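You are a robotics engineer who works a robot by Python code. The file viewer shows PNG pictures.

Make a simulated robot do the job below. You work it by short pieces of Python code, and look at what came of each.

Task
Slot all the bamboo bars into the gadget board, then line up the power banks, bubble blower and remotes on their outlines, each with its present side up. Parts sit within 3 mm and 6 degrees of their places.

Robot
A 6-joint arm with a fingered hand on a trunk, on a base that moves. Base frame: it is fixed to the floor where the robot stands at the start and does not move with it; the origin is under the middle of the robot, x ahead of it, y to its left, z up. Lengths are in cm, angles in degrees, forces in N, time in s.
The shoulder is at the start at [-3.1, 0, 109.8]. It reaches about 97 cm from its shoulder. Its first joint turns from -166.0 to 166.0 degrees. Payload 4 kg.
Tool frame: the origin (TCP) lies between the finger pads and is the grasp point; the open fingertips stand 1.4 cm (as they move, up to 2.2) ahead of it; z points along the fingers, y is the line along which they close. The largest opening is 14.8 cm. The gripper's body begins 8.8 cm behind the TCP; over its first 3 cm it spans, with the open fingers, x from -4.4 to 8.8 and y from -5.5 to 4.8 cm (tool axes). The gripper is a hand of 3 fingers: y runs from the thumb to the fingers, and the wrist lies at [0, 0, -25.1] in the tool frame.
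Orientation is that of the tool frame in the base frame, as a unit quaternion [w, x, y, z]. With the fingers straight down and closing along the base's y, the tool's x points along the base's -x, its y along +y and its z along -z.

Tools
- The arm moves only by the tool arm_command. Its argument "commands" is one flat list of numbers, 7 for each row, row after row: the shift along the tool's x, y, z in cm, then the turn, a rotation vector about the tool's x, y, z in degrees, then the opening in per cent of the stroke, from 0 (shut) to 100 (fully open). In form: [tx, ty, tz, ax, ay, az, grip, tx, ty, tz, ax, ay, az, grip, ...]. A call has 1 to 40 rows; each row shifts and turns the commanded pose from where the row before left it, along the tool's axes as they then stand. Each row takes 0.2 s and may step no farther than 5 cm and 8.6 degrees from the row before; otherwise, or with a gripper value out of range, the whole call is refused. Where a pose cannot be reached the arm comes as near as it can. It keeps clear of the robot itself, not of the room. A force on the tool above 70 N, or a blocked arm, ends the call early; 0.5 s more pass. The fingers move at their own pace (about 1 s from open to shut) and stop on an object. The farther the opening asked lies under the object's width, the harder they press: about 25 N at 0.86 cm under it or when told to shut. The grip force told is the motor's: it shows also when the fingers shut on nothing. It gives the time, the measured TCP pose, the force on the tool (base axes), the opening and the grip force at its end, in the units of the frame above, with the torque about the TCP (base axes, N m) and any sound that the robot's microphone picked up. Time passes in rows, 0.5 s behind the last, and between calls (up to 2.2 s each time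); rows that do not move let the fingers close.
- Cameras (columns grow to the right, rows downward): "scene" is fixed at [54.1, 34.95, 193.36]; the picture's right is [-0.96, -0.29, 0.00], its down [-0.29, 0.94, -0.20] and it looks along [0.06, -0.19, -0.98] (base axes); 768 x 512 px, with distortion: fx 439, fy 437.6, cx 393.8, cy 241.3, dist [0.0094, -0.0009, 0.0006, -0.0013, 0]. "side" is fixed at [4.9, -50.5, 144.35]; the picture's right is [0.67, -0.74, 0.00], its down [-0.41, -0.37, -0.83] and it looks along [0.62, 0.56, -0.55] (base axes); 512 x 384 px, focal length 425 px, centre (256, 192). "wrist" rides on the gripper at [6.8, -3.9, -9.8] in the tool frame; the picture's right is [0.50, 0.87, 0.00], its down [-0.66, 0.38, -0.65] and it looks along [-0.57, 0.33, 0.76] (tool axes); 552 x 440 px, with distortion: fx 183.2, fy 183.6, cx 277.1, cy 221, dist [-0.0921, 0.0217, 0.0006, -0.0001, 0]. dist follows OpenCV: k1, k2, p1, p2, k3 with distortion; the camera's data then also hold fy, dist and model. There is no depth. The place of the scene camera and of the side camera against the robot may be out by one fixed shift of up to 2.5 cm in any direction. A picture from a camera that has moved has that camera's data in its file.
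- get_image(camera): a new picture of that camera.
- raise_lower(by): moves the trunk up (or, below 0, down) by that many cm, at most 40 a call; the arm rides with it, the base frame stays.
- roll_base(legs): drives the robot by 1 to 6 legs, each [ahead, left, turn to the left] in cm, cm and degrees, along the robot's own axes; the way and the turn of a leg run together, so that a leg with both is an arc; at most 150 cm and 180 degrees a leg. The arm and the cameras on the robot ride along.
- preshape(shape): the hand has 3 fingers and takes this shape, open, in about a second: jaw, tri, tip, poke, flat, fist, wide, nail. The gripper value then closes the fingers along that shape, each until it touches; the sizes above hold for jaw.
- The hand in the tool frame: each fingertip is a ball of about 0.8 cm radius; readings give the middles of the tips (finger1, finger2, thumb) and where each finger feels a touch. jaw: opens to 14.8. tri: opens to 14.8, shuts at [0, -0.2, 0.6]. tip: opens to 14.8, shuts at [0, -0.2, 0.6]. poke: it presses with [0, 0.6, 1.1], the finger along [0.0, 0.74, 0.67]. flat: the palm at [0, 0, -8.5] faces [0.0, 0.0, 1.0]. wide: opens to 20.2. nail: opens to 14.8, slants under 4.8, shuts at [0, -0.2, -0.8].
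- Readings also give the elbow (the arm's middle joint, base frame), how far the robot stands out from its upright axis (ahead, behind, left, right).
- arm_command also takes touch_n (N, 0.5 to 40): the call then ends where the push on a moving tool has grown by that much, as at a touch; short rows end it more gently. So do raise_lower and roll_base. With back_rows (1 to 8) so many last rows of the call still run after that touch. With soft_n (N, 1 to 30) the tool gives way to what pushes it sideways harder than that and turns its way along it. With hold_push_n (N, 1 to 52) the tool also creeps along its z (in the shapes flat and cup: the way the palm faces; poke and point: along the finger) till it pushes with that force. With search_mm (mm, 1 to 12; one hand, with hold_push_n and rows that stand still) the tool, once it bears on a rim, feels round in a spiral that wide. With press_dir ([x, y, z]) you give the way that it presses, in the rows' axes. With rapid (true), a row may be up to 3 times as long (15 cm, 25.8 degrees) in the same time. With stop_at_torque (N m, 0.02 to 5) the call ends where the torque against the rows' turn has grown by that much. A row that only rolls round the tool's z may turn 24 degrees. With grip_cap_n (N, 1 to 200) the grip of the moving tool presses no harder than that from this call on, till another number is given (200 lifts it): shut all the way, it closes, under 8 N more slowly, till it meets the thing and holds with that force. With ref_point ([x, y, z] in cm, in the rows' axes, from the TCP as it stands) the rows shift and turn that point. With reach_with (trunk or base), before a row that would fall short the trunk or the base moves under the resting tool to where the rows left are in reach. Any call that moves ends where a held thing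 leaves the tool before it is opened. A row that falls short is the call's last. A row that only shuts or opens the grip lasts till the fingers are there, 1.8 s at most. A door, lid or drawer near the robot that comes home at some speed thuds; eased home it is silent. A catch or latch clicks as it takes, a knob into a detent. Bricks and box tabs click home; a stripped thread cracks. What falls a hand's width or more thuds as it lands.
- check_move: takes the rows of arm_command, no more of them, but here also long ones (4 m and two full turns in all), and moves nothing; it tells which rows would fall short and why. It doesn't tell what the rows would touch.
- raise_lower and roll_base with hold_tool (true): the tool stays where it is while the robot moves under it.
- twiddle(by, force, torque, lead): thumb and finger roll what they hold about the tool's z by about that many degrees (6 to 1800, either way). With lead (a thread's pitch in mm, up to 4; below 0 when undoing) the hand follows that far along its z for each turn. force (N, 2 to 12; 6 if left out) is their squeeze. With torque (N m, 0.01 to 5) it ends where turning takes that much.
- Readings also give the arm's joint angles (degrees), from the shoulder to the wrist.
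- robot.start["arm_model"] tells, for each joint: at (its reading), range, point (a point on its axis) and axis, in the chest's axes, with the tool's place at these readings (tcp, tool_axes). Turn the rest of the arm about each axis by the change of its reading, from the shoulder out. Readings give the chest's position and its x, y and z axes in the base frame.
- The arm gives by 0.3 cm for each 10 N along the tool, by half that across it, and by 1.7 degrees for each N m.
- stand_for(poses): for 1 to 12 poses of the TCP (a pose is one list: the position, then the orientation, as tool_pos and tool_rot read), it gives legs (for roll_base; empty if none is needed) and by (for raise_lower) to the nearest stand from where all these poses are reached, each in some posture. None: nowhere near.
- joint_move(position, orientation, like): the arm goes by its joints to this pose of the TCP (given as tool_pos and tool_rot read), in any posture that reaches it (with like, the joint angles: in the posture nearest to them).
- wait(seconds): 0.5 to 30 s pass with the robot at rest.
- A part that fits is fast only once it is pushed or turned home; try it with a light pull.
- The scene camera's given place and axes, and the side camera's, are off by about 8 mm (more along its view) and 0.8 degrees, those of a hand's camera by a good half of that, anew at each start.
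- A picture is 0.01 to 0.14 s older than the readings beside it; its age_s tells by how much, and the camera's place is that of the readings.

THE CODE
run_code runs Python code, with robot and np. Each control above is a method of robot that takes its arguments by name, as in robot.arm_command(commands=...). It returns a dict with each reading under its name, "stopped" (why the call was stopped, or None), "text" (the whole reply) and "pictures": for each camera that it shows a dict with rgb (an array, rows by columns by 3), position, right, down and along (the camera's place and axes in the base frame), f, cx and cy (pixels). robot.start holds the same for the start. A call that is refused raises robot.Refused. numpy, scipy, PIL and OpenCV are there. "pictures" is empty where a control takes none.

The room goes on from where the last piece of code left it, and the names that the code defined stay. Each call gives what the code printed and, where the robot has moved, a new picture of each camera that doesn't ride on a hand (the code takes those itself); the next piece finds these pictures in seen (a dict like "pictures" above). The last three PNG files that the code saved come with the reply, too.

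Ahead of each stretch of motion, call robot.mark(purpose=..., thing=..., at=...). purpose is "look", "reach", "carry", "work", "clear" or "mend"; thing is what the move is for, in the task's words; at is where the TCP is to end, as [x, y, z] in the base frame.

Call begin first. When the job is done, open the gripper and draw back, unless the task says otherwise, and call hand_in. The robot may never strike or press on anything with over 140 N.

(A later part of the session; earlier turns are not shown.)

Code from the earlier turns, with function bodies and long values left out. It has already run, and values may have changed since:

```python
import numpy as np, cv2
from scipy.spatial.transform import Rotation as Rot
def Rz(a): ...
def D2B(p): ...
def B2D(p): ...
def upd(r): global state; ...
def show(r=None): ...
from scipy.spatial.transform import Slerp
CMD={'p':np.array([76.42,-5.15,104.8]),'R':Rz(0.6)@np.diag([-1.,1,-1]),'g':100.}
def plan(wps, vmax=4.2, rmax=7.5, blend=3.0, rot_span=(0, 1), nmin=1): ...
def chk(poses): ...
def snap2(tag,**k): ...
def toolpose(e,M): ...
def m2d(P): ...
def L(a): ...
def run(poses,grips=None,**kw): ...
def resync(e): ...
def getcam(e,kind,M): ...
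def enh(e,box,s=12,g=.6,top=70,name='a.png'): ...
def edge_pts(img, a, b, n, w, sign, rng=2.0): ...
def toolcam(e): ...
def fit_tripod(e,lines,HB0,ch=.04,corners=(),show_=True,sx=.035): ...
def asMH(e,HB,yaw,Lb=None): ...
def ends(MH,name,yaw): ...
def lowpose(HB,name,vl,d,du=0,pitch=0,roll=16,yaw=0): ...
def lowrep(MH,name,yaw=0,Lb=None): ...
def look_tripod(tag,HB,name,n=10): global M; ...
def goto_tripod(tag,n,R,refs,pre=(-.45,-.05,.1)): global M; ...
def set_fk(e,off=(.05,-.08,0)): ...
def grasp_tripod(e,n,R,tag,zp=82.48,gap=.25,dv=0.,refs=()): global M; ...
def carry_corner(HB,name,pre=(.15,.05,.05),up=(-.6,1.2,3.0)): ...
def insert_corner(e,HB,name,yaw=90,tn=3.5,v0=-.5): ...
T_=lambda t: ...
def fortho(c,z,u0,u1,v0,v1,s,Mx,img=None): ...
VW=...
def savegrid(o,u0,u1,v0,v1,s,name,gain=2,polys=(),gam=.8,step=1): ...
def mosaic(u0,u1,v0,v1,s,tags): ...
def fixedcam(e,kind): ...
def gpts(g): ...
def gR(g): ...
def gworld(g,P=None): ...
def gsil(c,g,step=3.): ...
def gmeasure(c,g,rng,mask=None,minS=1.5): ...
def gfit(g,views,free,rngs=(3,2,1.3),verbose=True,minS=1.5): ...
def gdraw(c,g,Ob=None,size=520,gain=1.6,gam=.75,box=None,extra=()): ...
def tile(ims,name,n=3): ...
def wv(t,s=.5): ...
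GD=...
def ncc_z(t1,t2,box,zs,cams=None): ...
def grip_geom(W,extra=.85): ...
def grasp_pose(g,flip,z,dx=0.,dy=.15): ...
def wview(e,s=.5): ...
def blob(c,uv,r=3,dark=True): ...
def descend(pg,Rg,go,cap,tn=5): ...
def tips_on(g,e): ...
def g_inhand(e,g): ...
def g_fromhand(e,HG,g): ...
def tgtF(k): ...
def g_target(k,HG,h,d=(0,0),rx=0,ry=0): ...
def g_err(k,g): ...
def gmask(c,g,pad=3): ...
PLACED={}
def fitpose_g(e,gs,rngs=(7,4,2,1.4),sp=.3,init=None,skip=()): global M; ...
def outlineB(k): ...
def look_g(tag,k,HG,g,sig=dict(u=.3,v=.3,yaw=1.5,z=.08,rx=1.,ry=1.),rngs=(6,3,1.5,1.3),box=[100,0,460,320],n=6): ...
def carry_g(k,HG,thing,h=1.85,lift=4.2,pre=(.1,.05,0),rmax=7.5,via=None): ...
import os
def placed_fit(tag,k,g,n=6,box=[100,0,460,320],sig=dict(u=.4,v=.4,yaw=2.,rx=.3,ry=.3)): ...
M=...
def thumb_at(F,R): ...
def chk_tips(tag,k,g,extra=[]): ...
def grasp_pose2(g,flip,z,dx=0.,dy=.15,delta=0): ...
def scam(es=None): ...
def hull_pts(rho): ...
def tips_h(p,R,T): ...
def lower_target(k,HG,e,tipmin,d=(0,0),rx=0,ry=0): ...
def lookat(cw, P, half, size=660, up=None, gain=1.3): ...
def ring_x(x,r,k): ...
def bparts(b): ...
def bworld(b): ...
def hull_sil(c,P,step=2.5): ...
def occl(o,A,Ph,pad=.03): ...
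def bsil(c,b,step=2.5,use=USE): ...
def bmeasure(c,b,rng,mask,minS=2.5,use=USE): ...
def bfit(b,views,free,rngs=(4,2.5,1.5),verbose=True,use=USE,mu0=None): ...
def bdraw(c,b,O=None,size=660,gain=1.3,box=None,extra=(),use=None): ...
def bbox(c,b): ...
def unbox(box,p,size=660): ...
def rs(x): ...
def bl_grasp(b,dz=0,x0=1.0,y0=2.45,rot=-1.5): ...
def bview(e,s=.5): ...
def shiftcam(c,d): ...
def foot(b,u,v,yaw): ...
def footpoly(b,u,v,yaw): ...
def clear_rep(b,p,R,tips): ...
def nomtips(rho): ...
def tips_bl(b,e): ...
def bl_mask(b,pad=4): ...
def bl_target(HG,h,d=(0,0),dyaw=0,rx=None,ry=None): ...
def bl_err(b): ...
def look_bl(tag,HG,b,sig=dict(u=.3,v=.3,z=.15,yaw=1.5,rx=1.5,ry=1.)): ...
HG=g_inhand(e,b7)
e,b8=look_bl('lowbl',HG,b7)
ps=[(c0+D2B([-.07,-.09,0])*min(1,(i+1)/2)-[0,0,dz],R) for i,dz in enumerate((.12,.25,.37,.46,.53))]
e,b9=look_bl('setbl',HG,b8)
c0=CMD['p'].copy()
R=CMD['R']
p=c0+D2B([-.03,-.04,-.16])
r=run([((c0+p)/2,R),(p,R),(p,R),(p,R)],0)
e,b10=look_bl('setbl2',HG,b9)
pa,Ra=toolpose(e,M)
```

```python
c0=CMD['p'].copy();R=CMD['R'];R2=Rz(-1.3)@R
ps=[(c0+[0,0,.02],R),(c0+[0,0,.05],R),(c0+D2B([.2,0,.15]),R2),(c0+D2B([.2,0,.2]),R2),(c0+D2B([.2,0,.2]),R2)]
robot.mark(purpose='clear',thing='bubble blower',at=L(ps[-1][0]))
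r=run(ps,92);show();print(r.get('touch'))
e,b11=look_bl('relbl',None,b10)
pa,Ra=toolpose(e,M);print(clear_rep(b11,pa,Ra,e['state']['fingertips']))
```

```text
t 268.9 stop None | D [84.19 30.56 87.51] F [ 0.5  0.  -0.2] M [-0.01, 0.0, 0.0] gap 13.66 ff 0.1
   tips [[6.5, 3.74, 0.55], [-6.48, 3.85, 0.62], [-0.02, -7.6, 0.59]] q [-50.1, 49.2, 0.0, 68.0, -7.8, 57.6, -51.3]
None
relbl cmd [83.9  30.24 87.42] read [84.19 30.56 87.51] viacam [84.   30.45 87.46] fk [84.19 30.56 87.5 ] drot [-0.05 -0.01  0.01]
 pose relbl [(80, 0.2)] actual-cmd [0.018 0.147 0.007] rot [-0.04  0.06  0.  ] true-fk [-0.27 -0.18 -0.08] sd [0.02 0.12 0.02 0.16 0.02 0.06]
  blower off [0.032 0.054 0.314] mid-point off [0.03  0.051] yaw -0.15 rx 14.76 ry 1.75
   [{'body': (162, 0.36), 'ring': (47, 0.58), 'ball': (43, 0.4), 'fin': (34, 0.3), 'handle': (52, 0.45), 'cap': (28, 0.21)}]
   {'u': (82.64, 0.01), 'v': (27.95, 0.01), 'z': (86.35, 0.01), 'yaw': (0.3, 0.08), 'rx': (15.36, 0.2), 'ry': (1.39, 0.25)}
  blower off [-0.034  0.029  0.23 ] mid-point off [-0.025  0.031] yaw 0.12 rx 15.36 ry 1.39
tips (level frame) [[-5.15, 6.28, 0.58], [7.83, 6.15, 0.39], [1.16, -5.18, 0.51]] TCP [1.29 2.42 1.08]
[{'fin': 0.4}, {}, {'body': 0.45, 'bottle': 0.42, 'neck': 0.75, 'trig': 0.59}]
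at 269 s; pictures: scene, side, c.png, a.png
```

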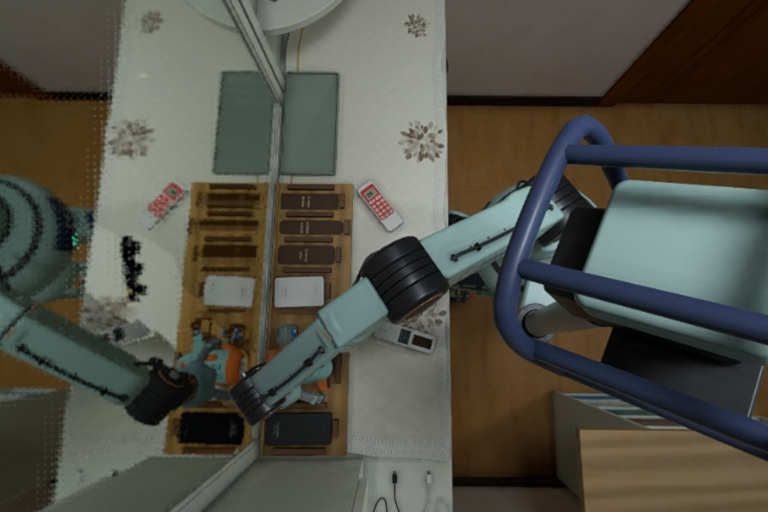

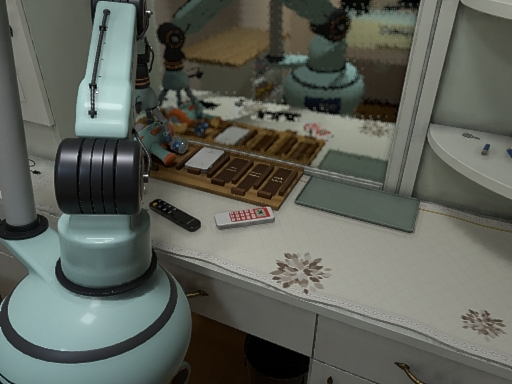

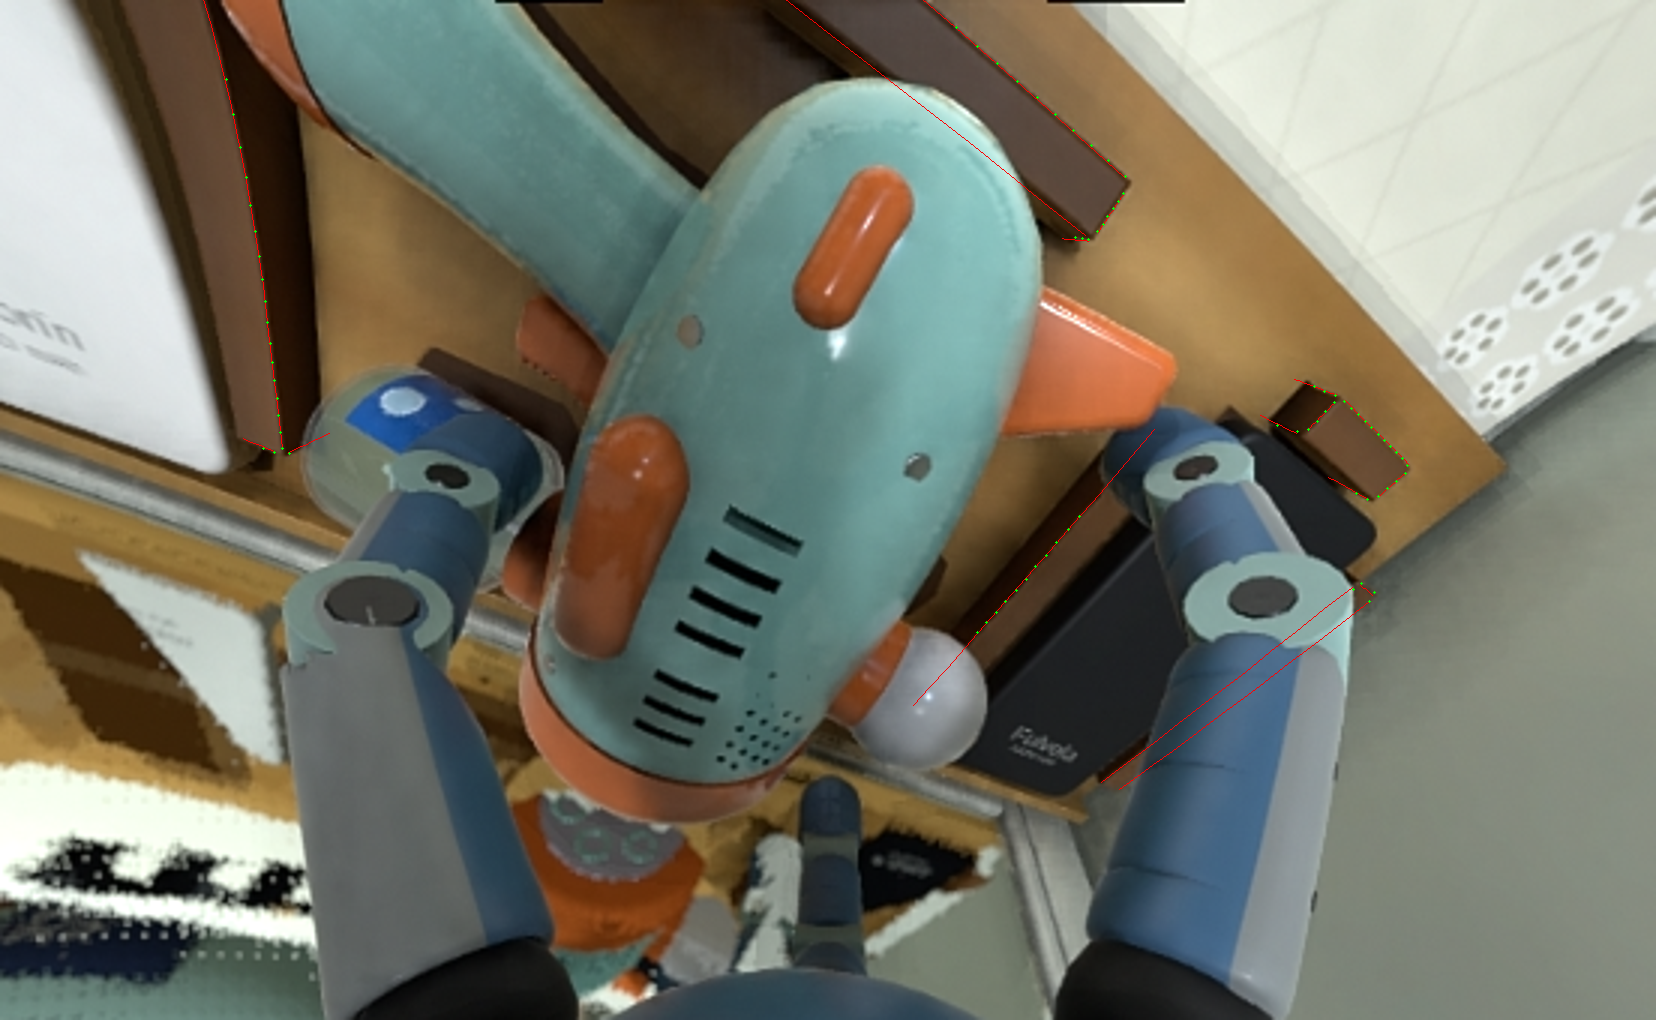

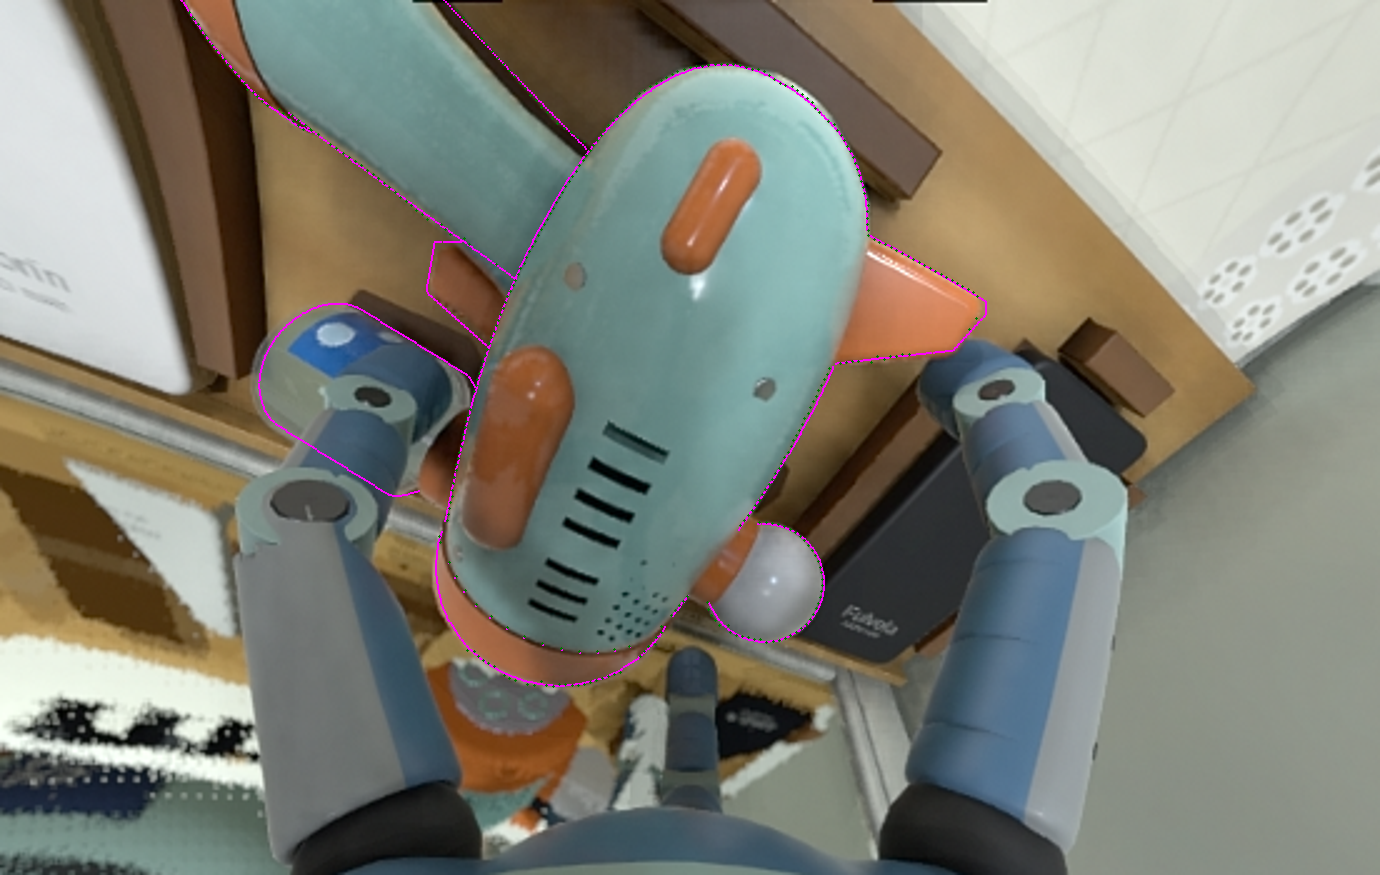

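```python
PLACED['bl']=dict(b11,**bl_mask(b11))
g=dict(GD['wr']);rc,go=grip_geom(g['W']);go+=2
ph,Rh=grasp_pose(g,True,80.4+g['H']+.15+3.0,dx=0.,dy=.1);print(B2D(ph),go)
resync(e);c0=CMD['p'].copy();R=CMD['R']
ps=plan([(c0+[0,0,6.6],R),(D2B([68,25.,93.3]),Slerp([0,1],Rot.from_matrix([R,Rh]))(.7).as_matrix()),(ph+[0,0,2.0],Rh),(ph,Rh)],blend=1.8,vmax=4.0);ps+=[ps[-1]]*2
gr=[92 if p[2]<92.3 and i<5 else go for i,(p,_) in enumerate(ps)]
print(len(ps),chk(ps));print([(np.round(B2D(p),1).tolist(),q) for (p,_),q in zip(ps,gr)][:9])
robot.mark(purpose='reach',thing='white remote',at=L(ph-[0,0,3]))
r=run(ps,gr);show()
e=snap2('hovwr',cams=('wrist','side'),n=6);set_fk(e,off=(-.1,-.15,0))
g1,Ob=gfit(g,[wview(e)],dict(u=.5,v=.5,yaw=2.,H=.15,W=.05,L=.05,rt=.2,r=.2),rngs=(8,4,2,1.3));tips_on(g1,e)
gdraw(getcam(e,'wrist',M),g1,Ob[0],size=1300,box=[40,0,520,340],gain=1.2,gam=.9).save('a.png')
o=mosaic(71,92,-20,5,45,list(VW));savegrid(o,71,92,-20,5,45,'b.png',gain=2.2)
```

```text
[58.28764029 21.75860299 85.66887781] 52
14 every row is in reach
[([83.9, 30.4, 88.9], 92), ([83.9, 30.4, 91.8], 92), ([82.6, 29.9, 93.9], 52), ([79.1, 28.8, 93.8], 52), ([75.7, 27.6, 93.7], 52), ([72.3, 26.4, 93.5], 52), ([68.8, 25.3, 93.3], 52), ([65.7, 24.2, 92.0], 52), ([62.7, 23.2, 90.2], 52)]
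t 271.8 stop None | D [58.44 21.87 85.61] F [ 0.  -0.6  0.5] M [-0.02, -0.02, -0.03] gap 7.73 ff 0.1
   tips [[3.99, 2.33, 0.62], [-4.03, 2.37, 0.65], [0.06, -4.66, 0.63]] q [-60.5, 23.9, 0.0, 128.8, -19.3, 23.8, -13.3]
hovwr cmd [58.29 21.76 85.67] read [58.44 21.87 85.61] viacam [58.24 21.83 85.47] fk [58.43 21.96 85.51] drot [ 0.34  0.01 -0.04]
   [(132, 0.35)] {'u': (57.98, 0.03), 'v': (20.87, 0.02), 'yaw': (-15.87, 0.21), 'H': (2.08, 0.11), 'W': (4.35, 0.03), 'L': (14.83, 0.05), 'rt': (0.28, 0.15), 'r': (0.8, 0.09)}
tips x, gap to side, below top: [[-3.97, 1.04, -2.41], [4.05, 1.2, -2.39], [0.08, 1.54, -2.39]]
at 272 s; pictures: scene, side, a.png, b.png
```

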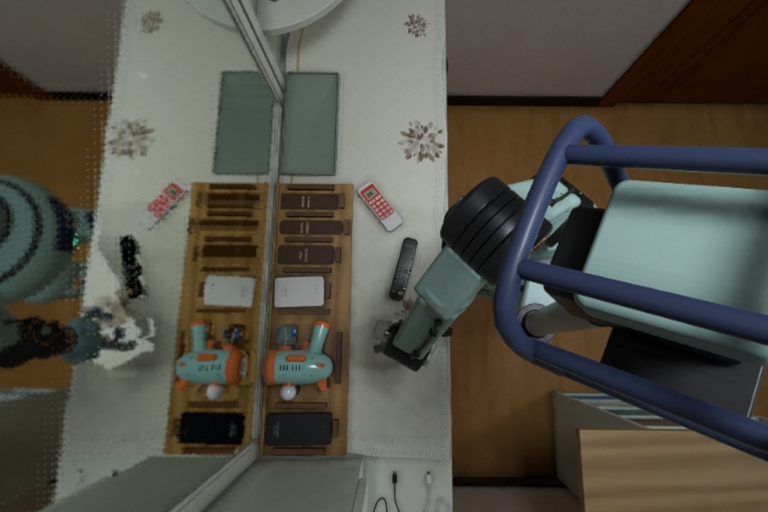

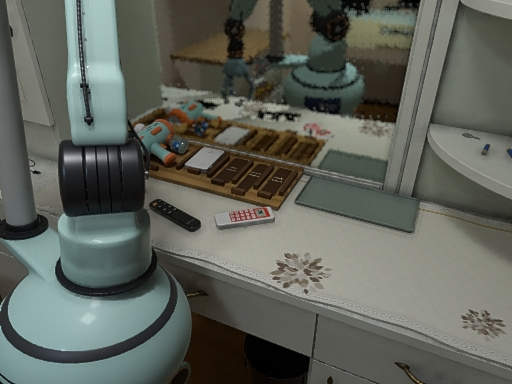

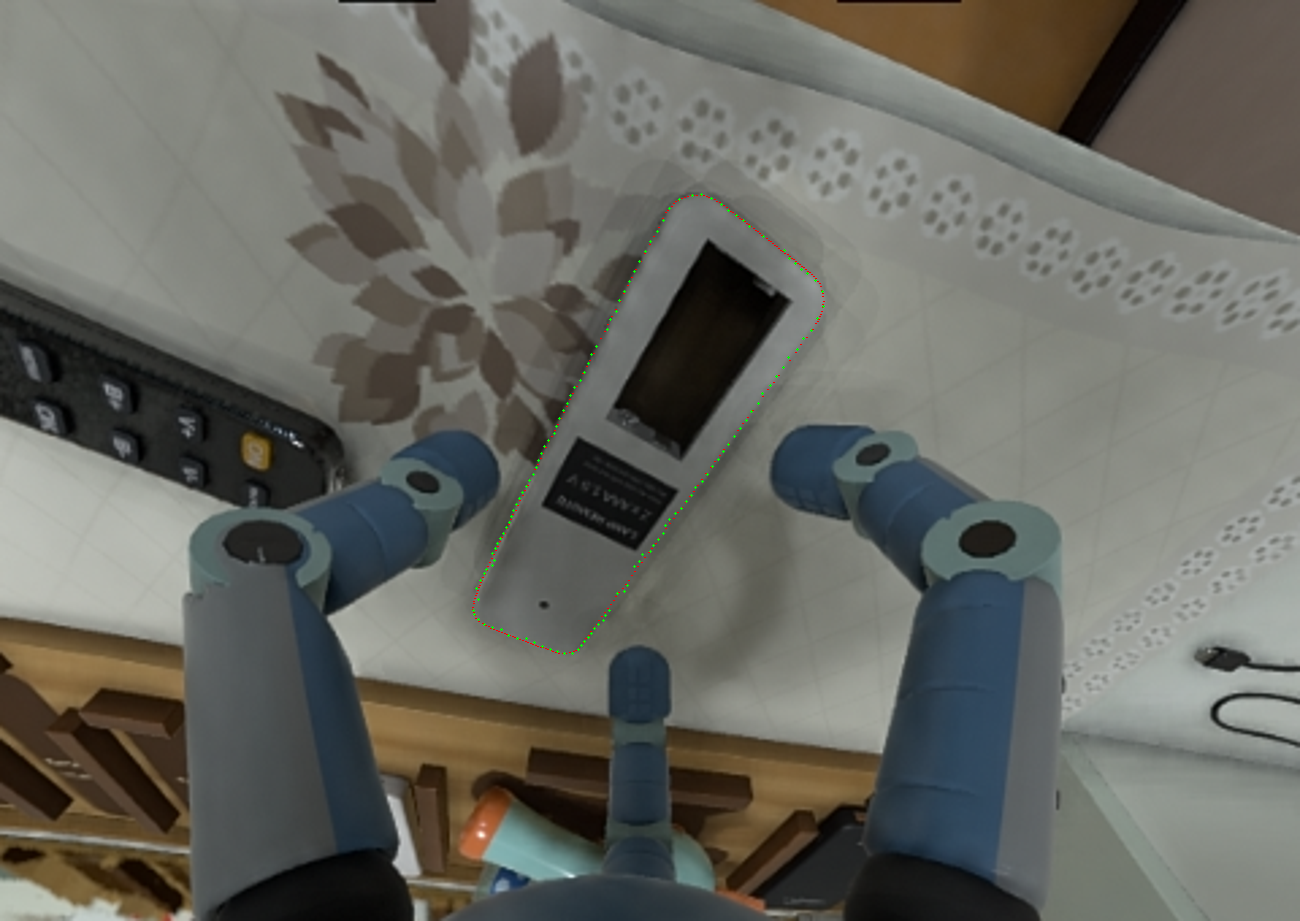

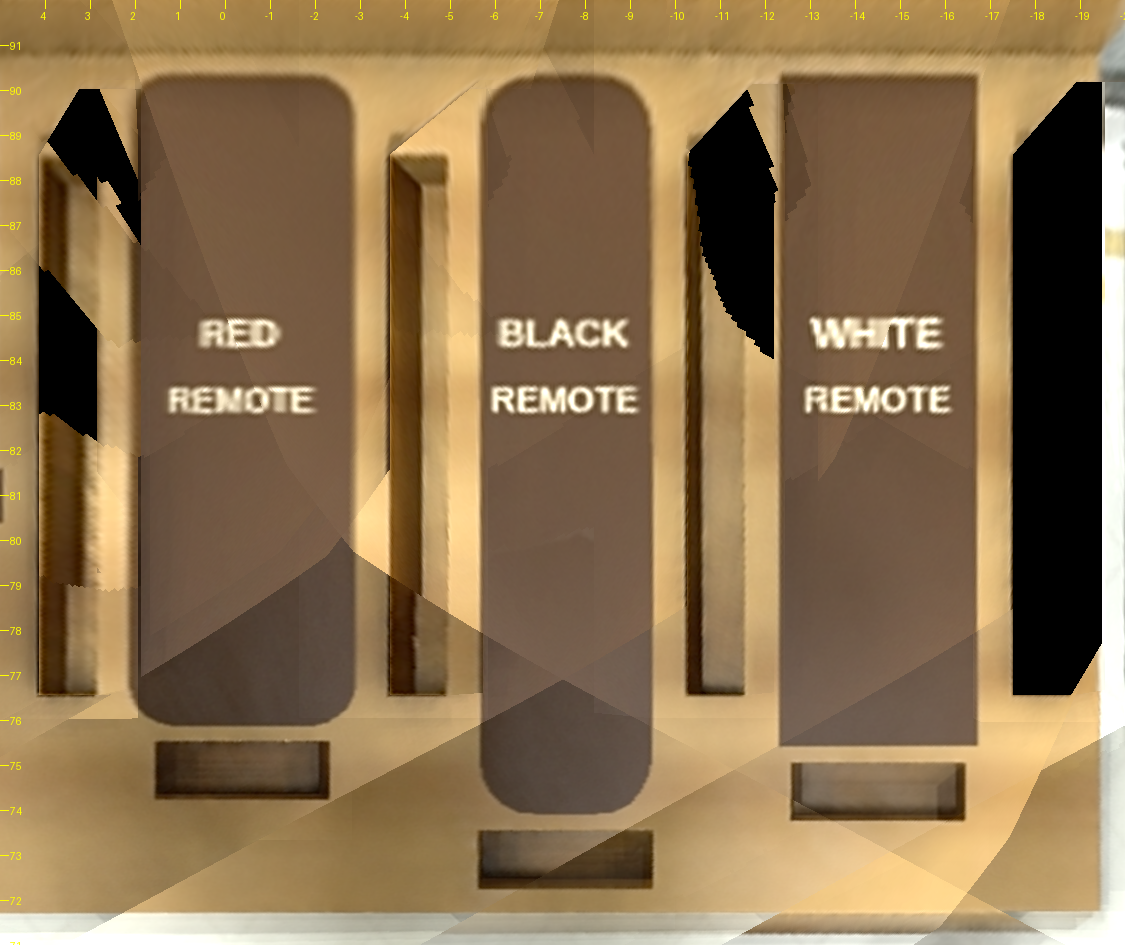

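```python
c=scam()
bs,Ob_=bfit(b11,[(c,None,.3,.5)],dict(u=.5,v=.5,yaw=2,rx=.3,ry=.3),rngs=(3,2.4));bl_err(bs)
bdraw(c,bs,Ob_[0],size=700).save('b.png')
resync(e)
pg,Rg=grasp_pose(g1,True,g1['z']+g1['H']+.1,dx=0,dy=.12);pg=pg+D2B([.1,0,0]);print(B2D(pg),B2D(pg-CMD['p']))
r=descend(pg,Rg,52,8);print(r.get('touch'))
e=snap2('prewr',cams=('wrist','side'),n=6);set_fk(e,off=(-.1,-.15,0))
g2,Ob=gfit(g1,[wview(e)],dict(u=.5,v=.5,yaw=2.,z=.2,ry=.5),rngs=(6,3,2,1.3));tips_on(g2,e)
gdraw(getcam(e,'wrist',M),g2,Ob[0],size=1100,box=[100,0,460,330],gain=1.3,gam=.9).save('a.png')
```

```text
[{'body': (34, 0.36), 'ring': (42, 0.37), 'ball': (15, 0.11), 'fin': (11, 0.15), 'handle': (20, 0.65), 'cap': (10, 0.3)}]
   {'u': (82.66, 0.02), 'v': (27.9, 0.02), 'yaw': (0.5, 0.17), 'rx': (15.39, 0.29), 'ry': (1.42, 0.29)}
  blower off [-0.017 -0.023  0.23 ] mid-point off [-0.002 -0.02 ] yaw 0.31 rx 15.39 ry 1.42
[58.36784101 21.87290155 82.58482708] [ 0.06915064  0.11595171 -2.92910646]
t 273.4 stop None | D [58.7  22.15 82.68] F [-0.4 -0.6 -0.3] M [0.0, -0.01, 0.02] gap 7.73 ff 0.1
   tips [[3.99, 2.33, 0.62], [-4.03, 2.37, 0.65], [0.06, -4.66, 0.63]] q [-60.2, 28.6, 0.0, 127.8, -23.1, 20.8, -8.6]
None
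prewr cmd [58.37 21.87 82.58] read [58.7  22.15 82.68] viacam [58.38 22.17 82.52] fk [58.65 22.2  82.64] drot [-0.23 -0.23 -0.31]
   [(159, 0.32)] {'u': (57.96, 0.01), 'v': (20.93, 0.01), 'yaw': (-15.88, 0.16), 'z': (80.25, 0.04), 'ry': (0.06, 0.33)}
tips x, gap to side, below top: [[-3.76, 1.37, 0.37], [4.26, 1.39, 0.37], [0.15, 1.28, 0.35]]
at 273 s; pictures: scene, side, b.png, a.png
```

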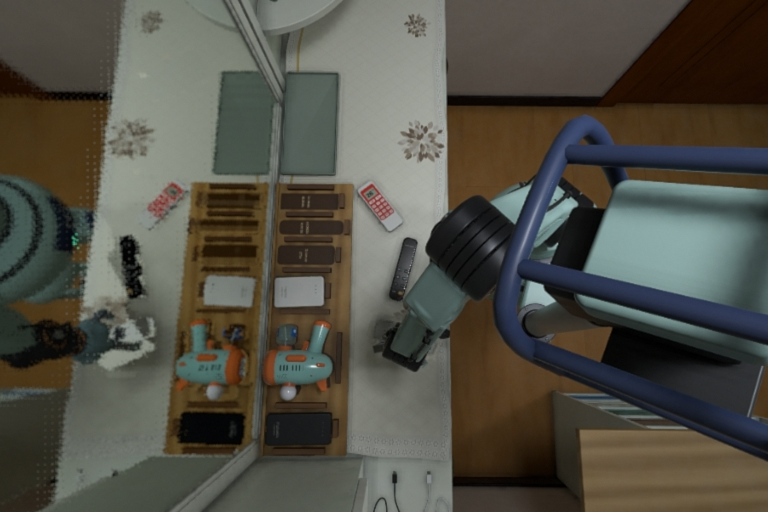

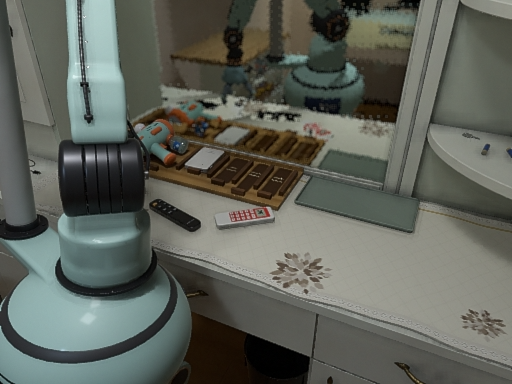

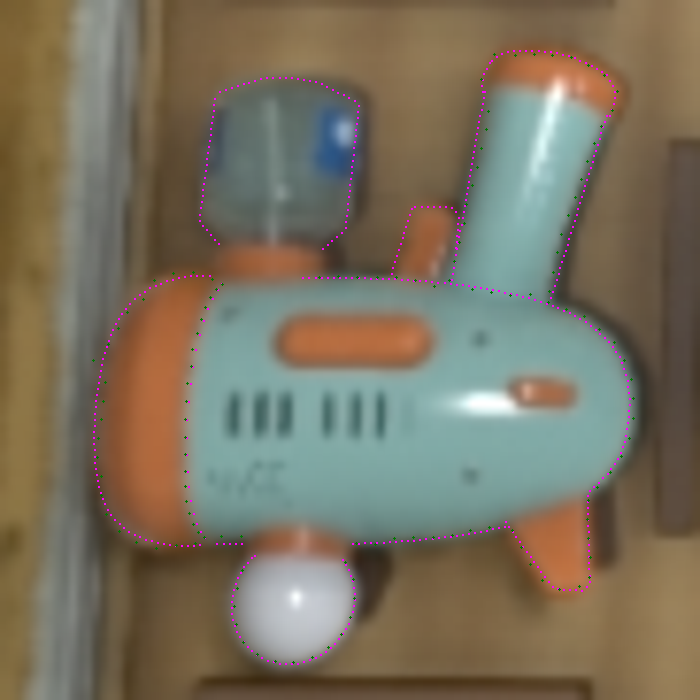

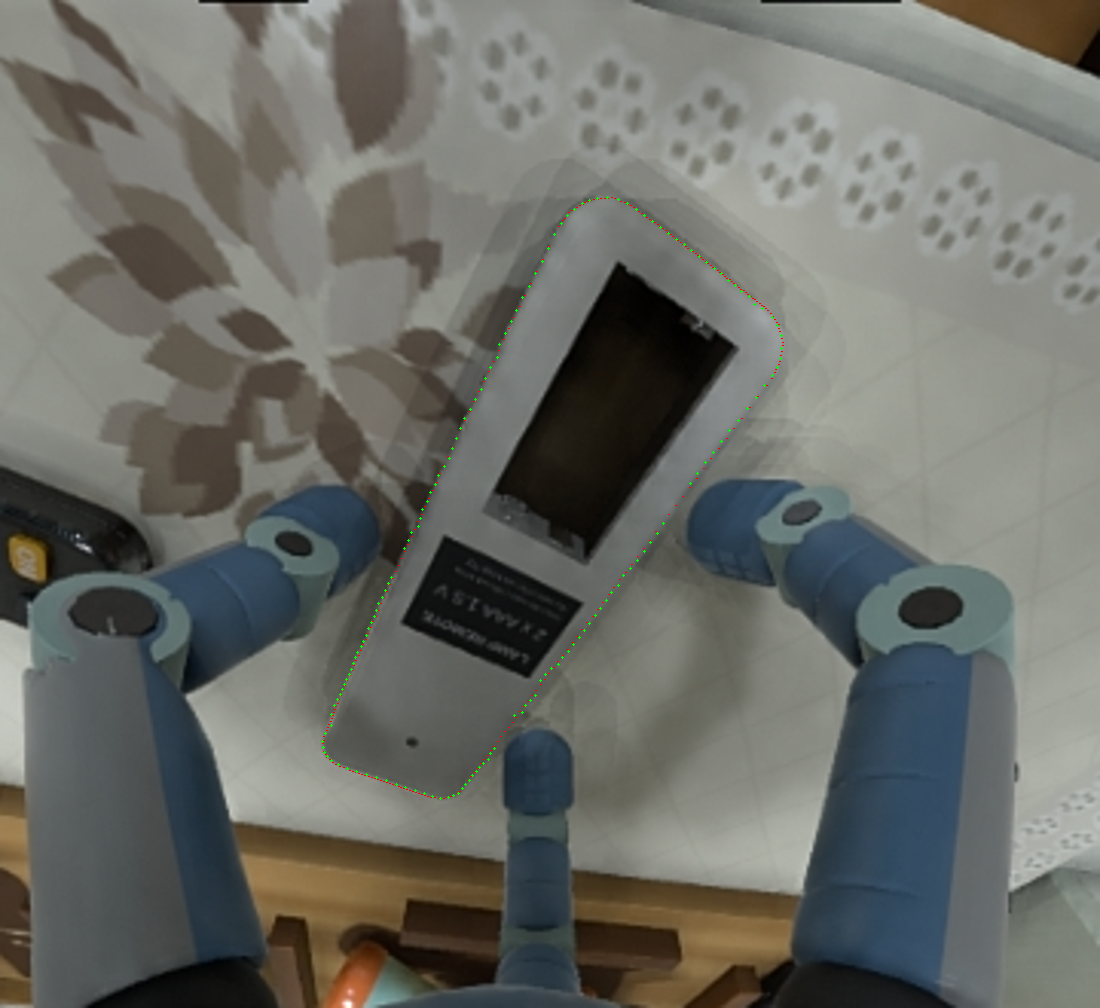

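```python
def shut_g(tag,g,cap=8,d=(0,0,-.06),go=None,box=[100,0,460,330],sig=dict(u=.5,v=.5,yaw=3.,z=.15,rx=1.,ry=1.)):
    p=CMD['p']+D2B(d);R=CMD['R']
    r=run([(p,R)]*4,[CMD['g'],0,0,0],grip_cap_n=cap);show();print(r.get('touch'))
    if r['finger_force']<.7*cap: r=upd(robot.wait(seconds=.5));show();print(r.get('touch'))
    e=snap2(tag,cams=('wrist','side'),n=6);set_fk(e,off=(-.1,-.15,0))
    g3_,Ob=gfit(g,[wview(e)],sig,rngs=(9,5,2.5,1.3));tips_on(g3_,e)
    gdraw(getcam(e,'wrist',M),g3_,Ob[0],size=1100,box=box,gain=1.3,gam=.85).save('a.png');return e,g3_
e,gR1=shut_g('gwr',g2)
```

```text
t 275.3 stop None | D [58.61 22.12 82.47] F [ 0.   0.8 -0.2] M [-0.01, -0.01, 0.02] gap 5.52 ff 7.3
   tips [[2.39, 1.72, 0.37], [-2.45, 1.7, 0.37], [0.03, -3.83, 0.6]] q [-60.1, 28.7, 0.0, 127.9, -23.3, 20.6, -8.4]
[[2.44, 1.08, 0.43], [-2.51, 1.33, 0.41], [-0.03, -3.26, 0.59]]
gwr cmd [58.37 21.87 82.52] read [58.61 22.12 82.47] viacam [58.51 22.13 82.52] fk [58.64 22.12 82.54] drot [-0.23 -0.35 -0.31]
   [(131, 0.22)] {'u': (57.98, 0.01), 'v': (20.95, 0.02), 'yaw': (-14.66, 0.17), 'z': (80.32, 0.04), 'rx': (0.02, 0.85), 'ry': (-0.01, 0.36)}
tips x, gap to side, below top: [[-2.09, 0.73, 0.28], [2.75, 0.6, 0.26], [0.14, 0.53, 0.49]]
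at 275 s; pictures: scene, side, a.png
```

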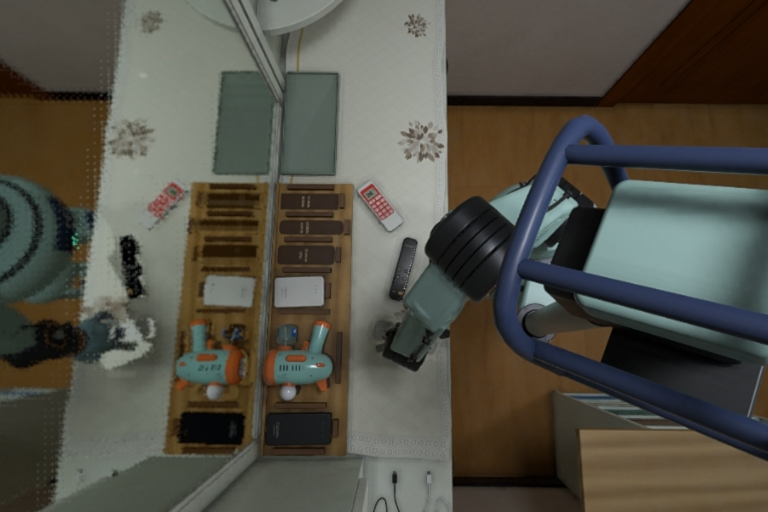

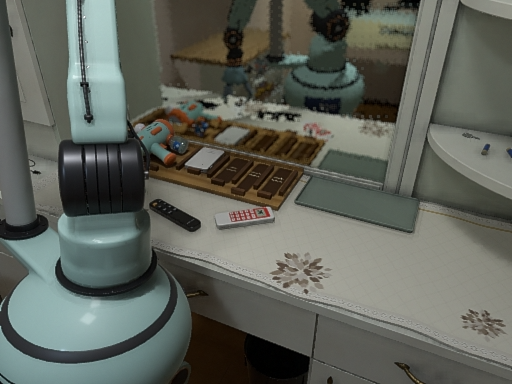

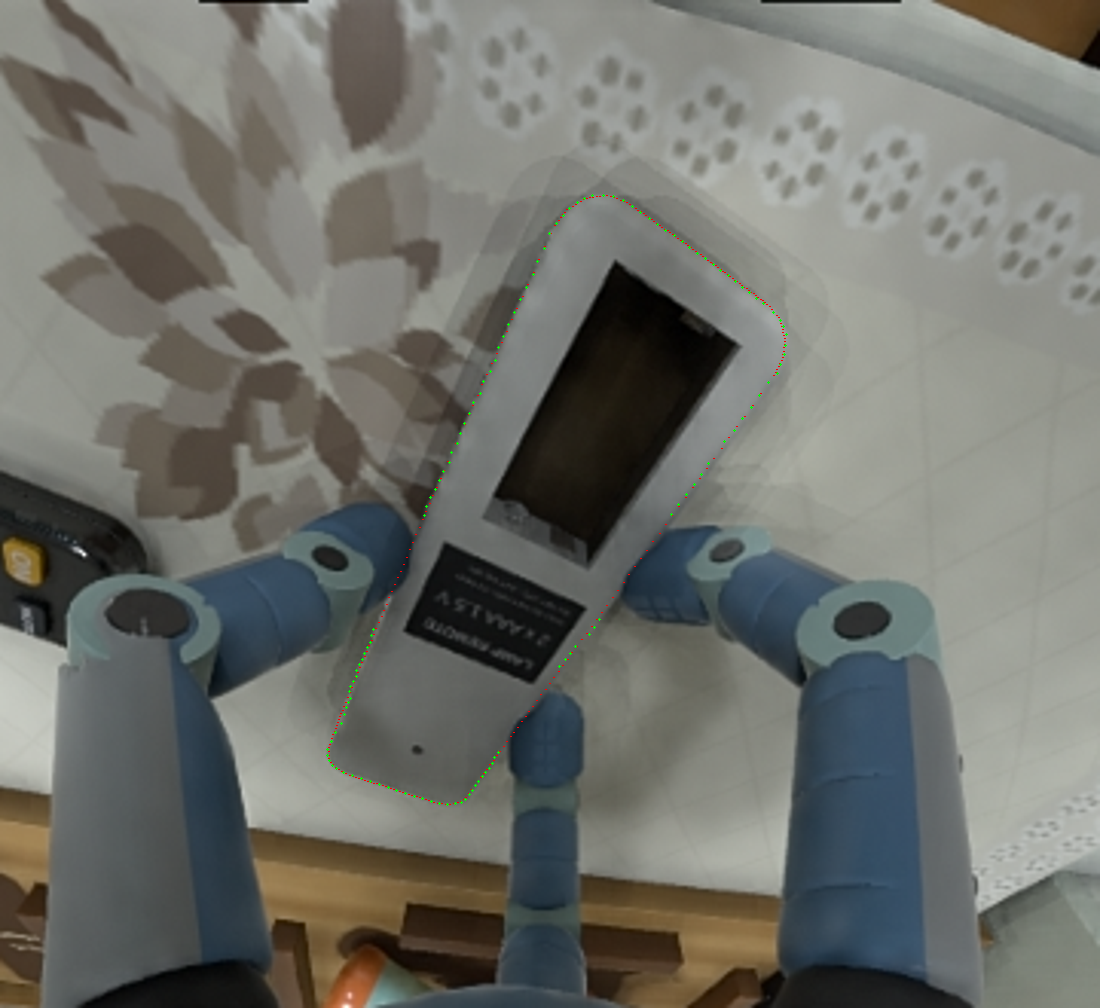

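```python
resync(e);HG=g_inhand(e,gR1)
r=carry_g('wr',HG,'white remote',h=1.8,lift=4.0,pre=(.1,.1,0))
e,gR2=look_g('overwr','wr',HG,gR1,box=[100,0,460,330])
```

```text
17 every row is in reach
t 279.1 stop None | D [ 83.53 -11.88  85.63] F [-0.3 -0.2 -0.7] M [0.04, -0.03, 0.01] gap 5.44 ff 8.4
   tips [[2.4, 1.53, 0.55], [-2.49, 1.58, 0.44], [-0.02, -3.88, 0.61]] q [-8.4, 33.6, 0.0, 98.0, -2.1, 39.4, -95.4]
[[2.48, 1.06, 0.69], [-2.61, 1.08, 0.83], [0.03, -3.39, 0.6]]
overwr cmd [ 83.51 -12.11  85.78] read [ 83.53 -11.88  85.63] viacam [ 83.52 -11.86  85.54] fk [ 83.51 -11.84  85.6 ] drot [ 0.16 -0.15  0.21]
 pose overwr [(268, 0.15)] actual-cmd [-0.06   0.132 -0.181] rot [ 0.14 -0.12  0.06] true-fk [-0.06 -0.14 -0.01] sd [0.01 0.07 0.01 0.09 0.02 0.04]
  wr off outline [0.047 0.237 1.615] yaw 0.06 tilt 0.14 -0.12
   [(133, 0.17)] {'u': (83.25, 0.01), 'v': (-13.2, 0.02), 'yaw': (-0.29, 0.16), 'z': (83.53, 0.03), 'rx': (-0.22, 0.86), 'ry': (0.46, 0.33)}
  wr off outline [0.094 0.142 1.738] yaw -0.67 tilt -0.22 0.46
tips x, gap to side, below top: [[-2.2, 0.6, 0.58], [2.69, 0.6, 0.41], [0.16, 0.49, 0.63]]
  tips over board [3.25 3.38 3.2 ]
at 279 s; pictures: scene, side, c.png, a.png
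```

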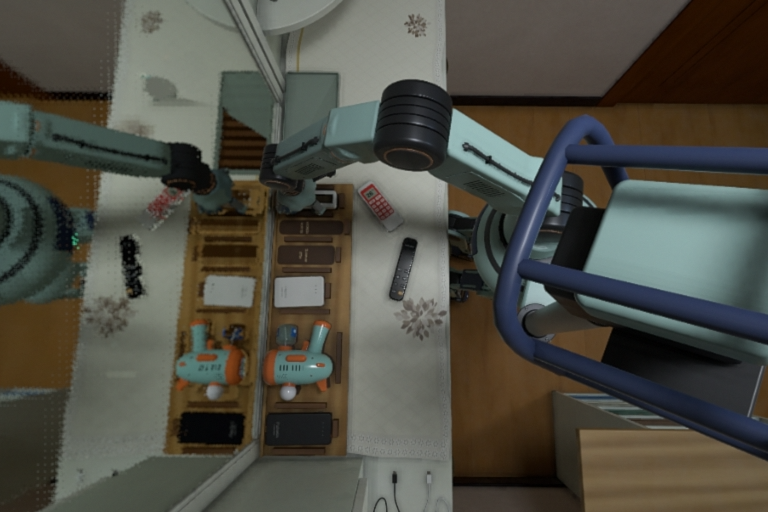

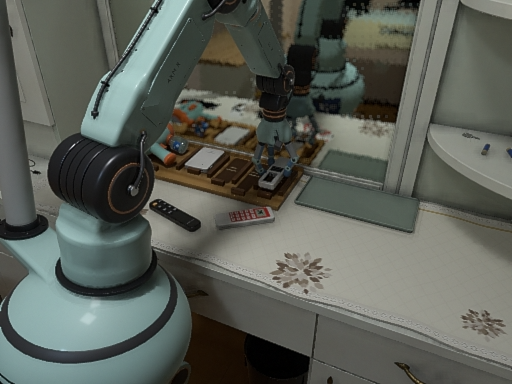

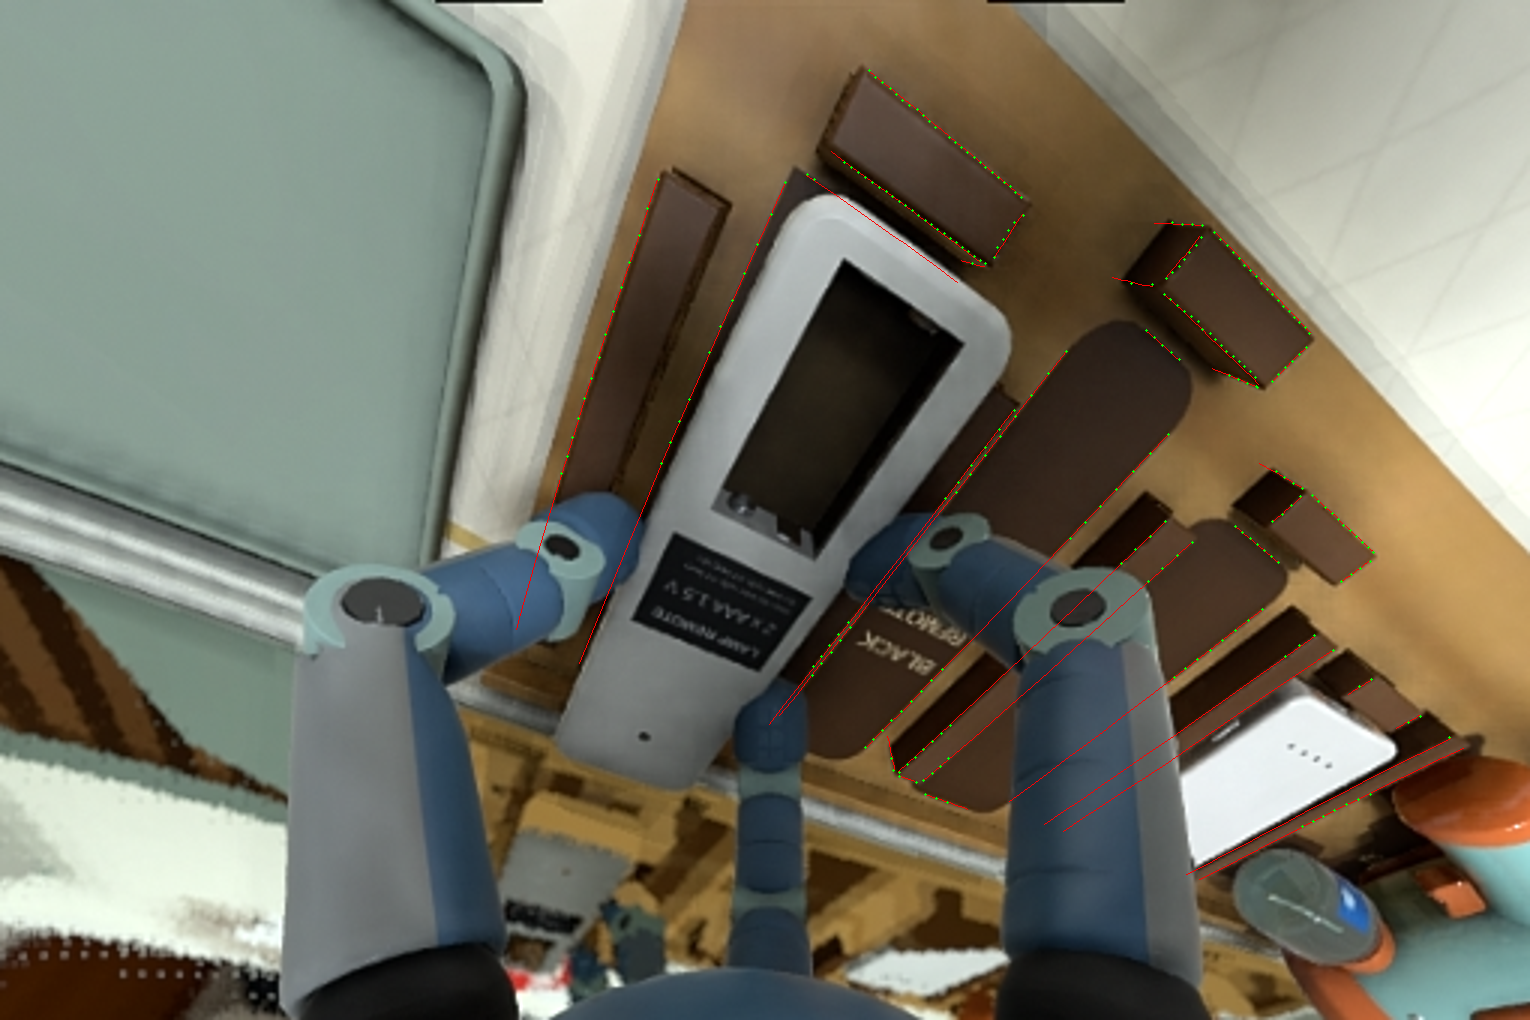

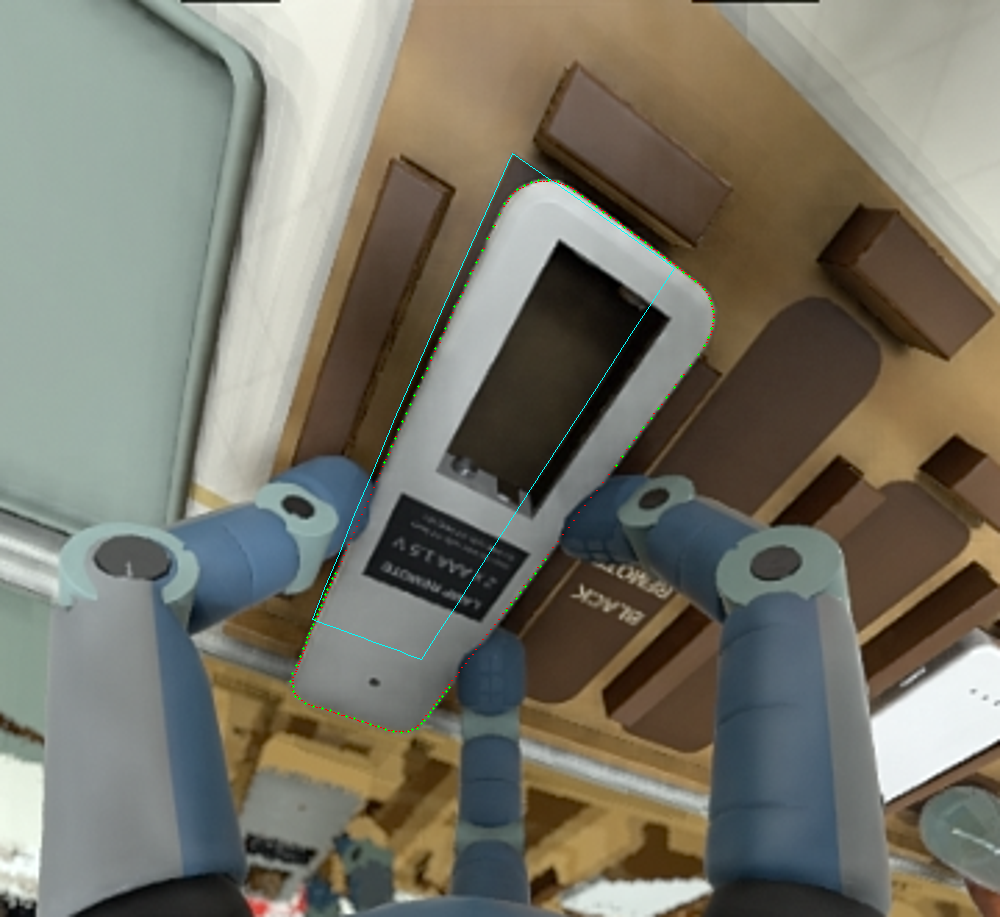

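```python
resync(e);HG=g_inhand(e,gR2)
gp=lower_target('wr',HG,e,2.46,d=(0,0),rx=gR2['rx'],ry=gR2['ry'])
ps=plan([(gp[0]+[0,0,.4],gp[1]),gp],vmax=.4,blend=.2,nmin=3);ps+=[ps[-1]]
r=run(ps,0,grip_cap_n=5);show();print(r.get('touch'))
e,gR3=look_g('lowwr','wr',HG,gR2,box=[100,0,460,330]);os.remove('c.png')
```

```text
bottom 1.00 tips [2.46 2.48 2.47] move [-0.11 -0.14 -0.74] [-0.   -0.    0.67]
t 280.1 stop None | D [ 83.37 -12.16  85.26] F [-0.1 -0.5 -0.2] M [0.0, 0.01, -0.02] gap 5.47 ff 4.9
   tips [[2.4, 1.53, 0.55], [-2.56, 1.54, 0.52], [-0.02, -3.88, 0.61]] q [-8.1, 34.2, 0.0, 98.0, -2.1, 38.8, -96.2]
[[2.44, 1.1, 0.54], [-2.68, 1.07, 0.69], [-0.02, -3.26, 0.68]]
lowwr cmd [ 83.34 -12.11  84.86] read [ 83.37 -12.16  85.26] viacam [ 83.3  -12.13  85.05] fk [ 83.46 -12.11  85.03] drot [-0.03  0.03 -0.06]
 pose lowwr [(256, 0.21)] actual-cmd [ 0.027 -0.058  0.194] rot [ 0.04  0.05 -0.13] true-fk [-0.1  -0.07  0.02] sd [0.01 0.06 0.01 0.09 0.02 0.04]
  wr off outline [ 0.022 -0.056  1.195] yaw -0.13 tilt -0.18 0.51
   [(130, 0.13)] {'u': (83.16, 0.01), 'v': (-13.36, 0.01), 'yaw': (0.39, 0.15), 'z': (82.98, 0.03), 'rx': (-0.22, 0.86), 'ry': (0.76, 0.32)}
  wr off outline [ 0.006 -0.021  1.193] yaw 0.01 tilt -0.22 0.76
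tips x, gap to side, below top: [[-2.18, 0.57, 0.59], [2.78, 0.51, 0.47], [0.17, 0.53, 0.63]]
  tips over board [2.71 2.76 2.65]
at 280 s; pictures: scene, side, a.png
```

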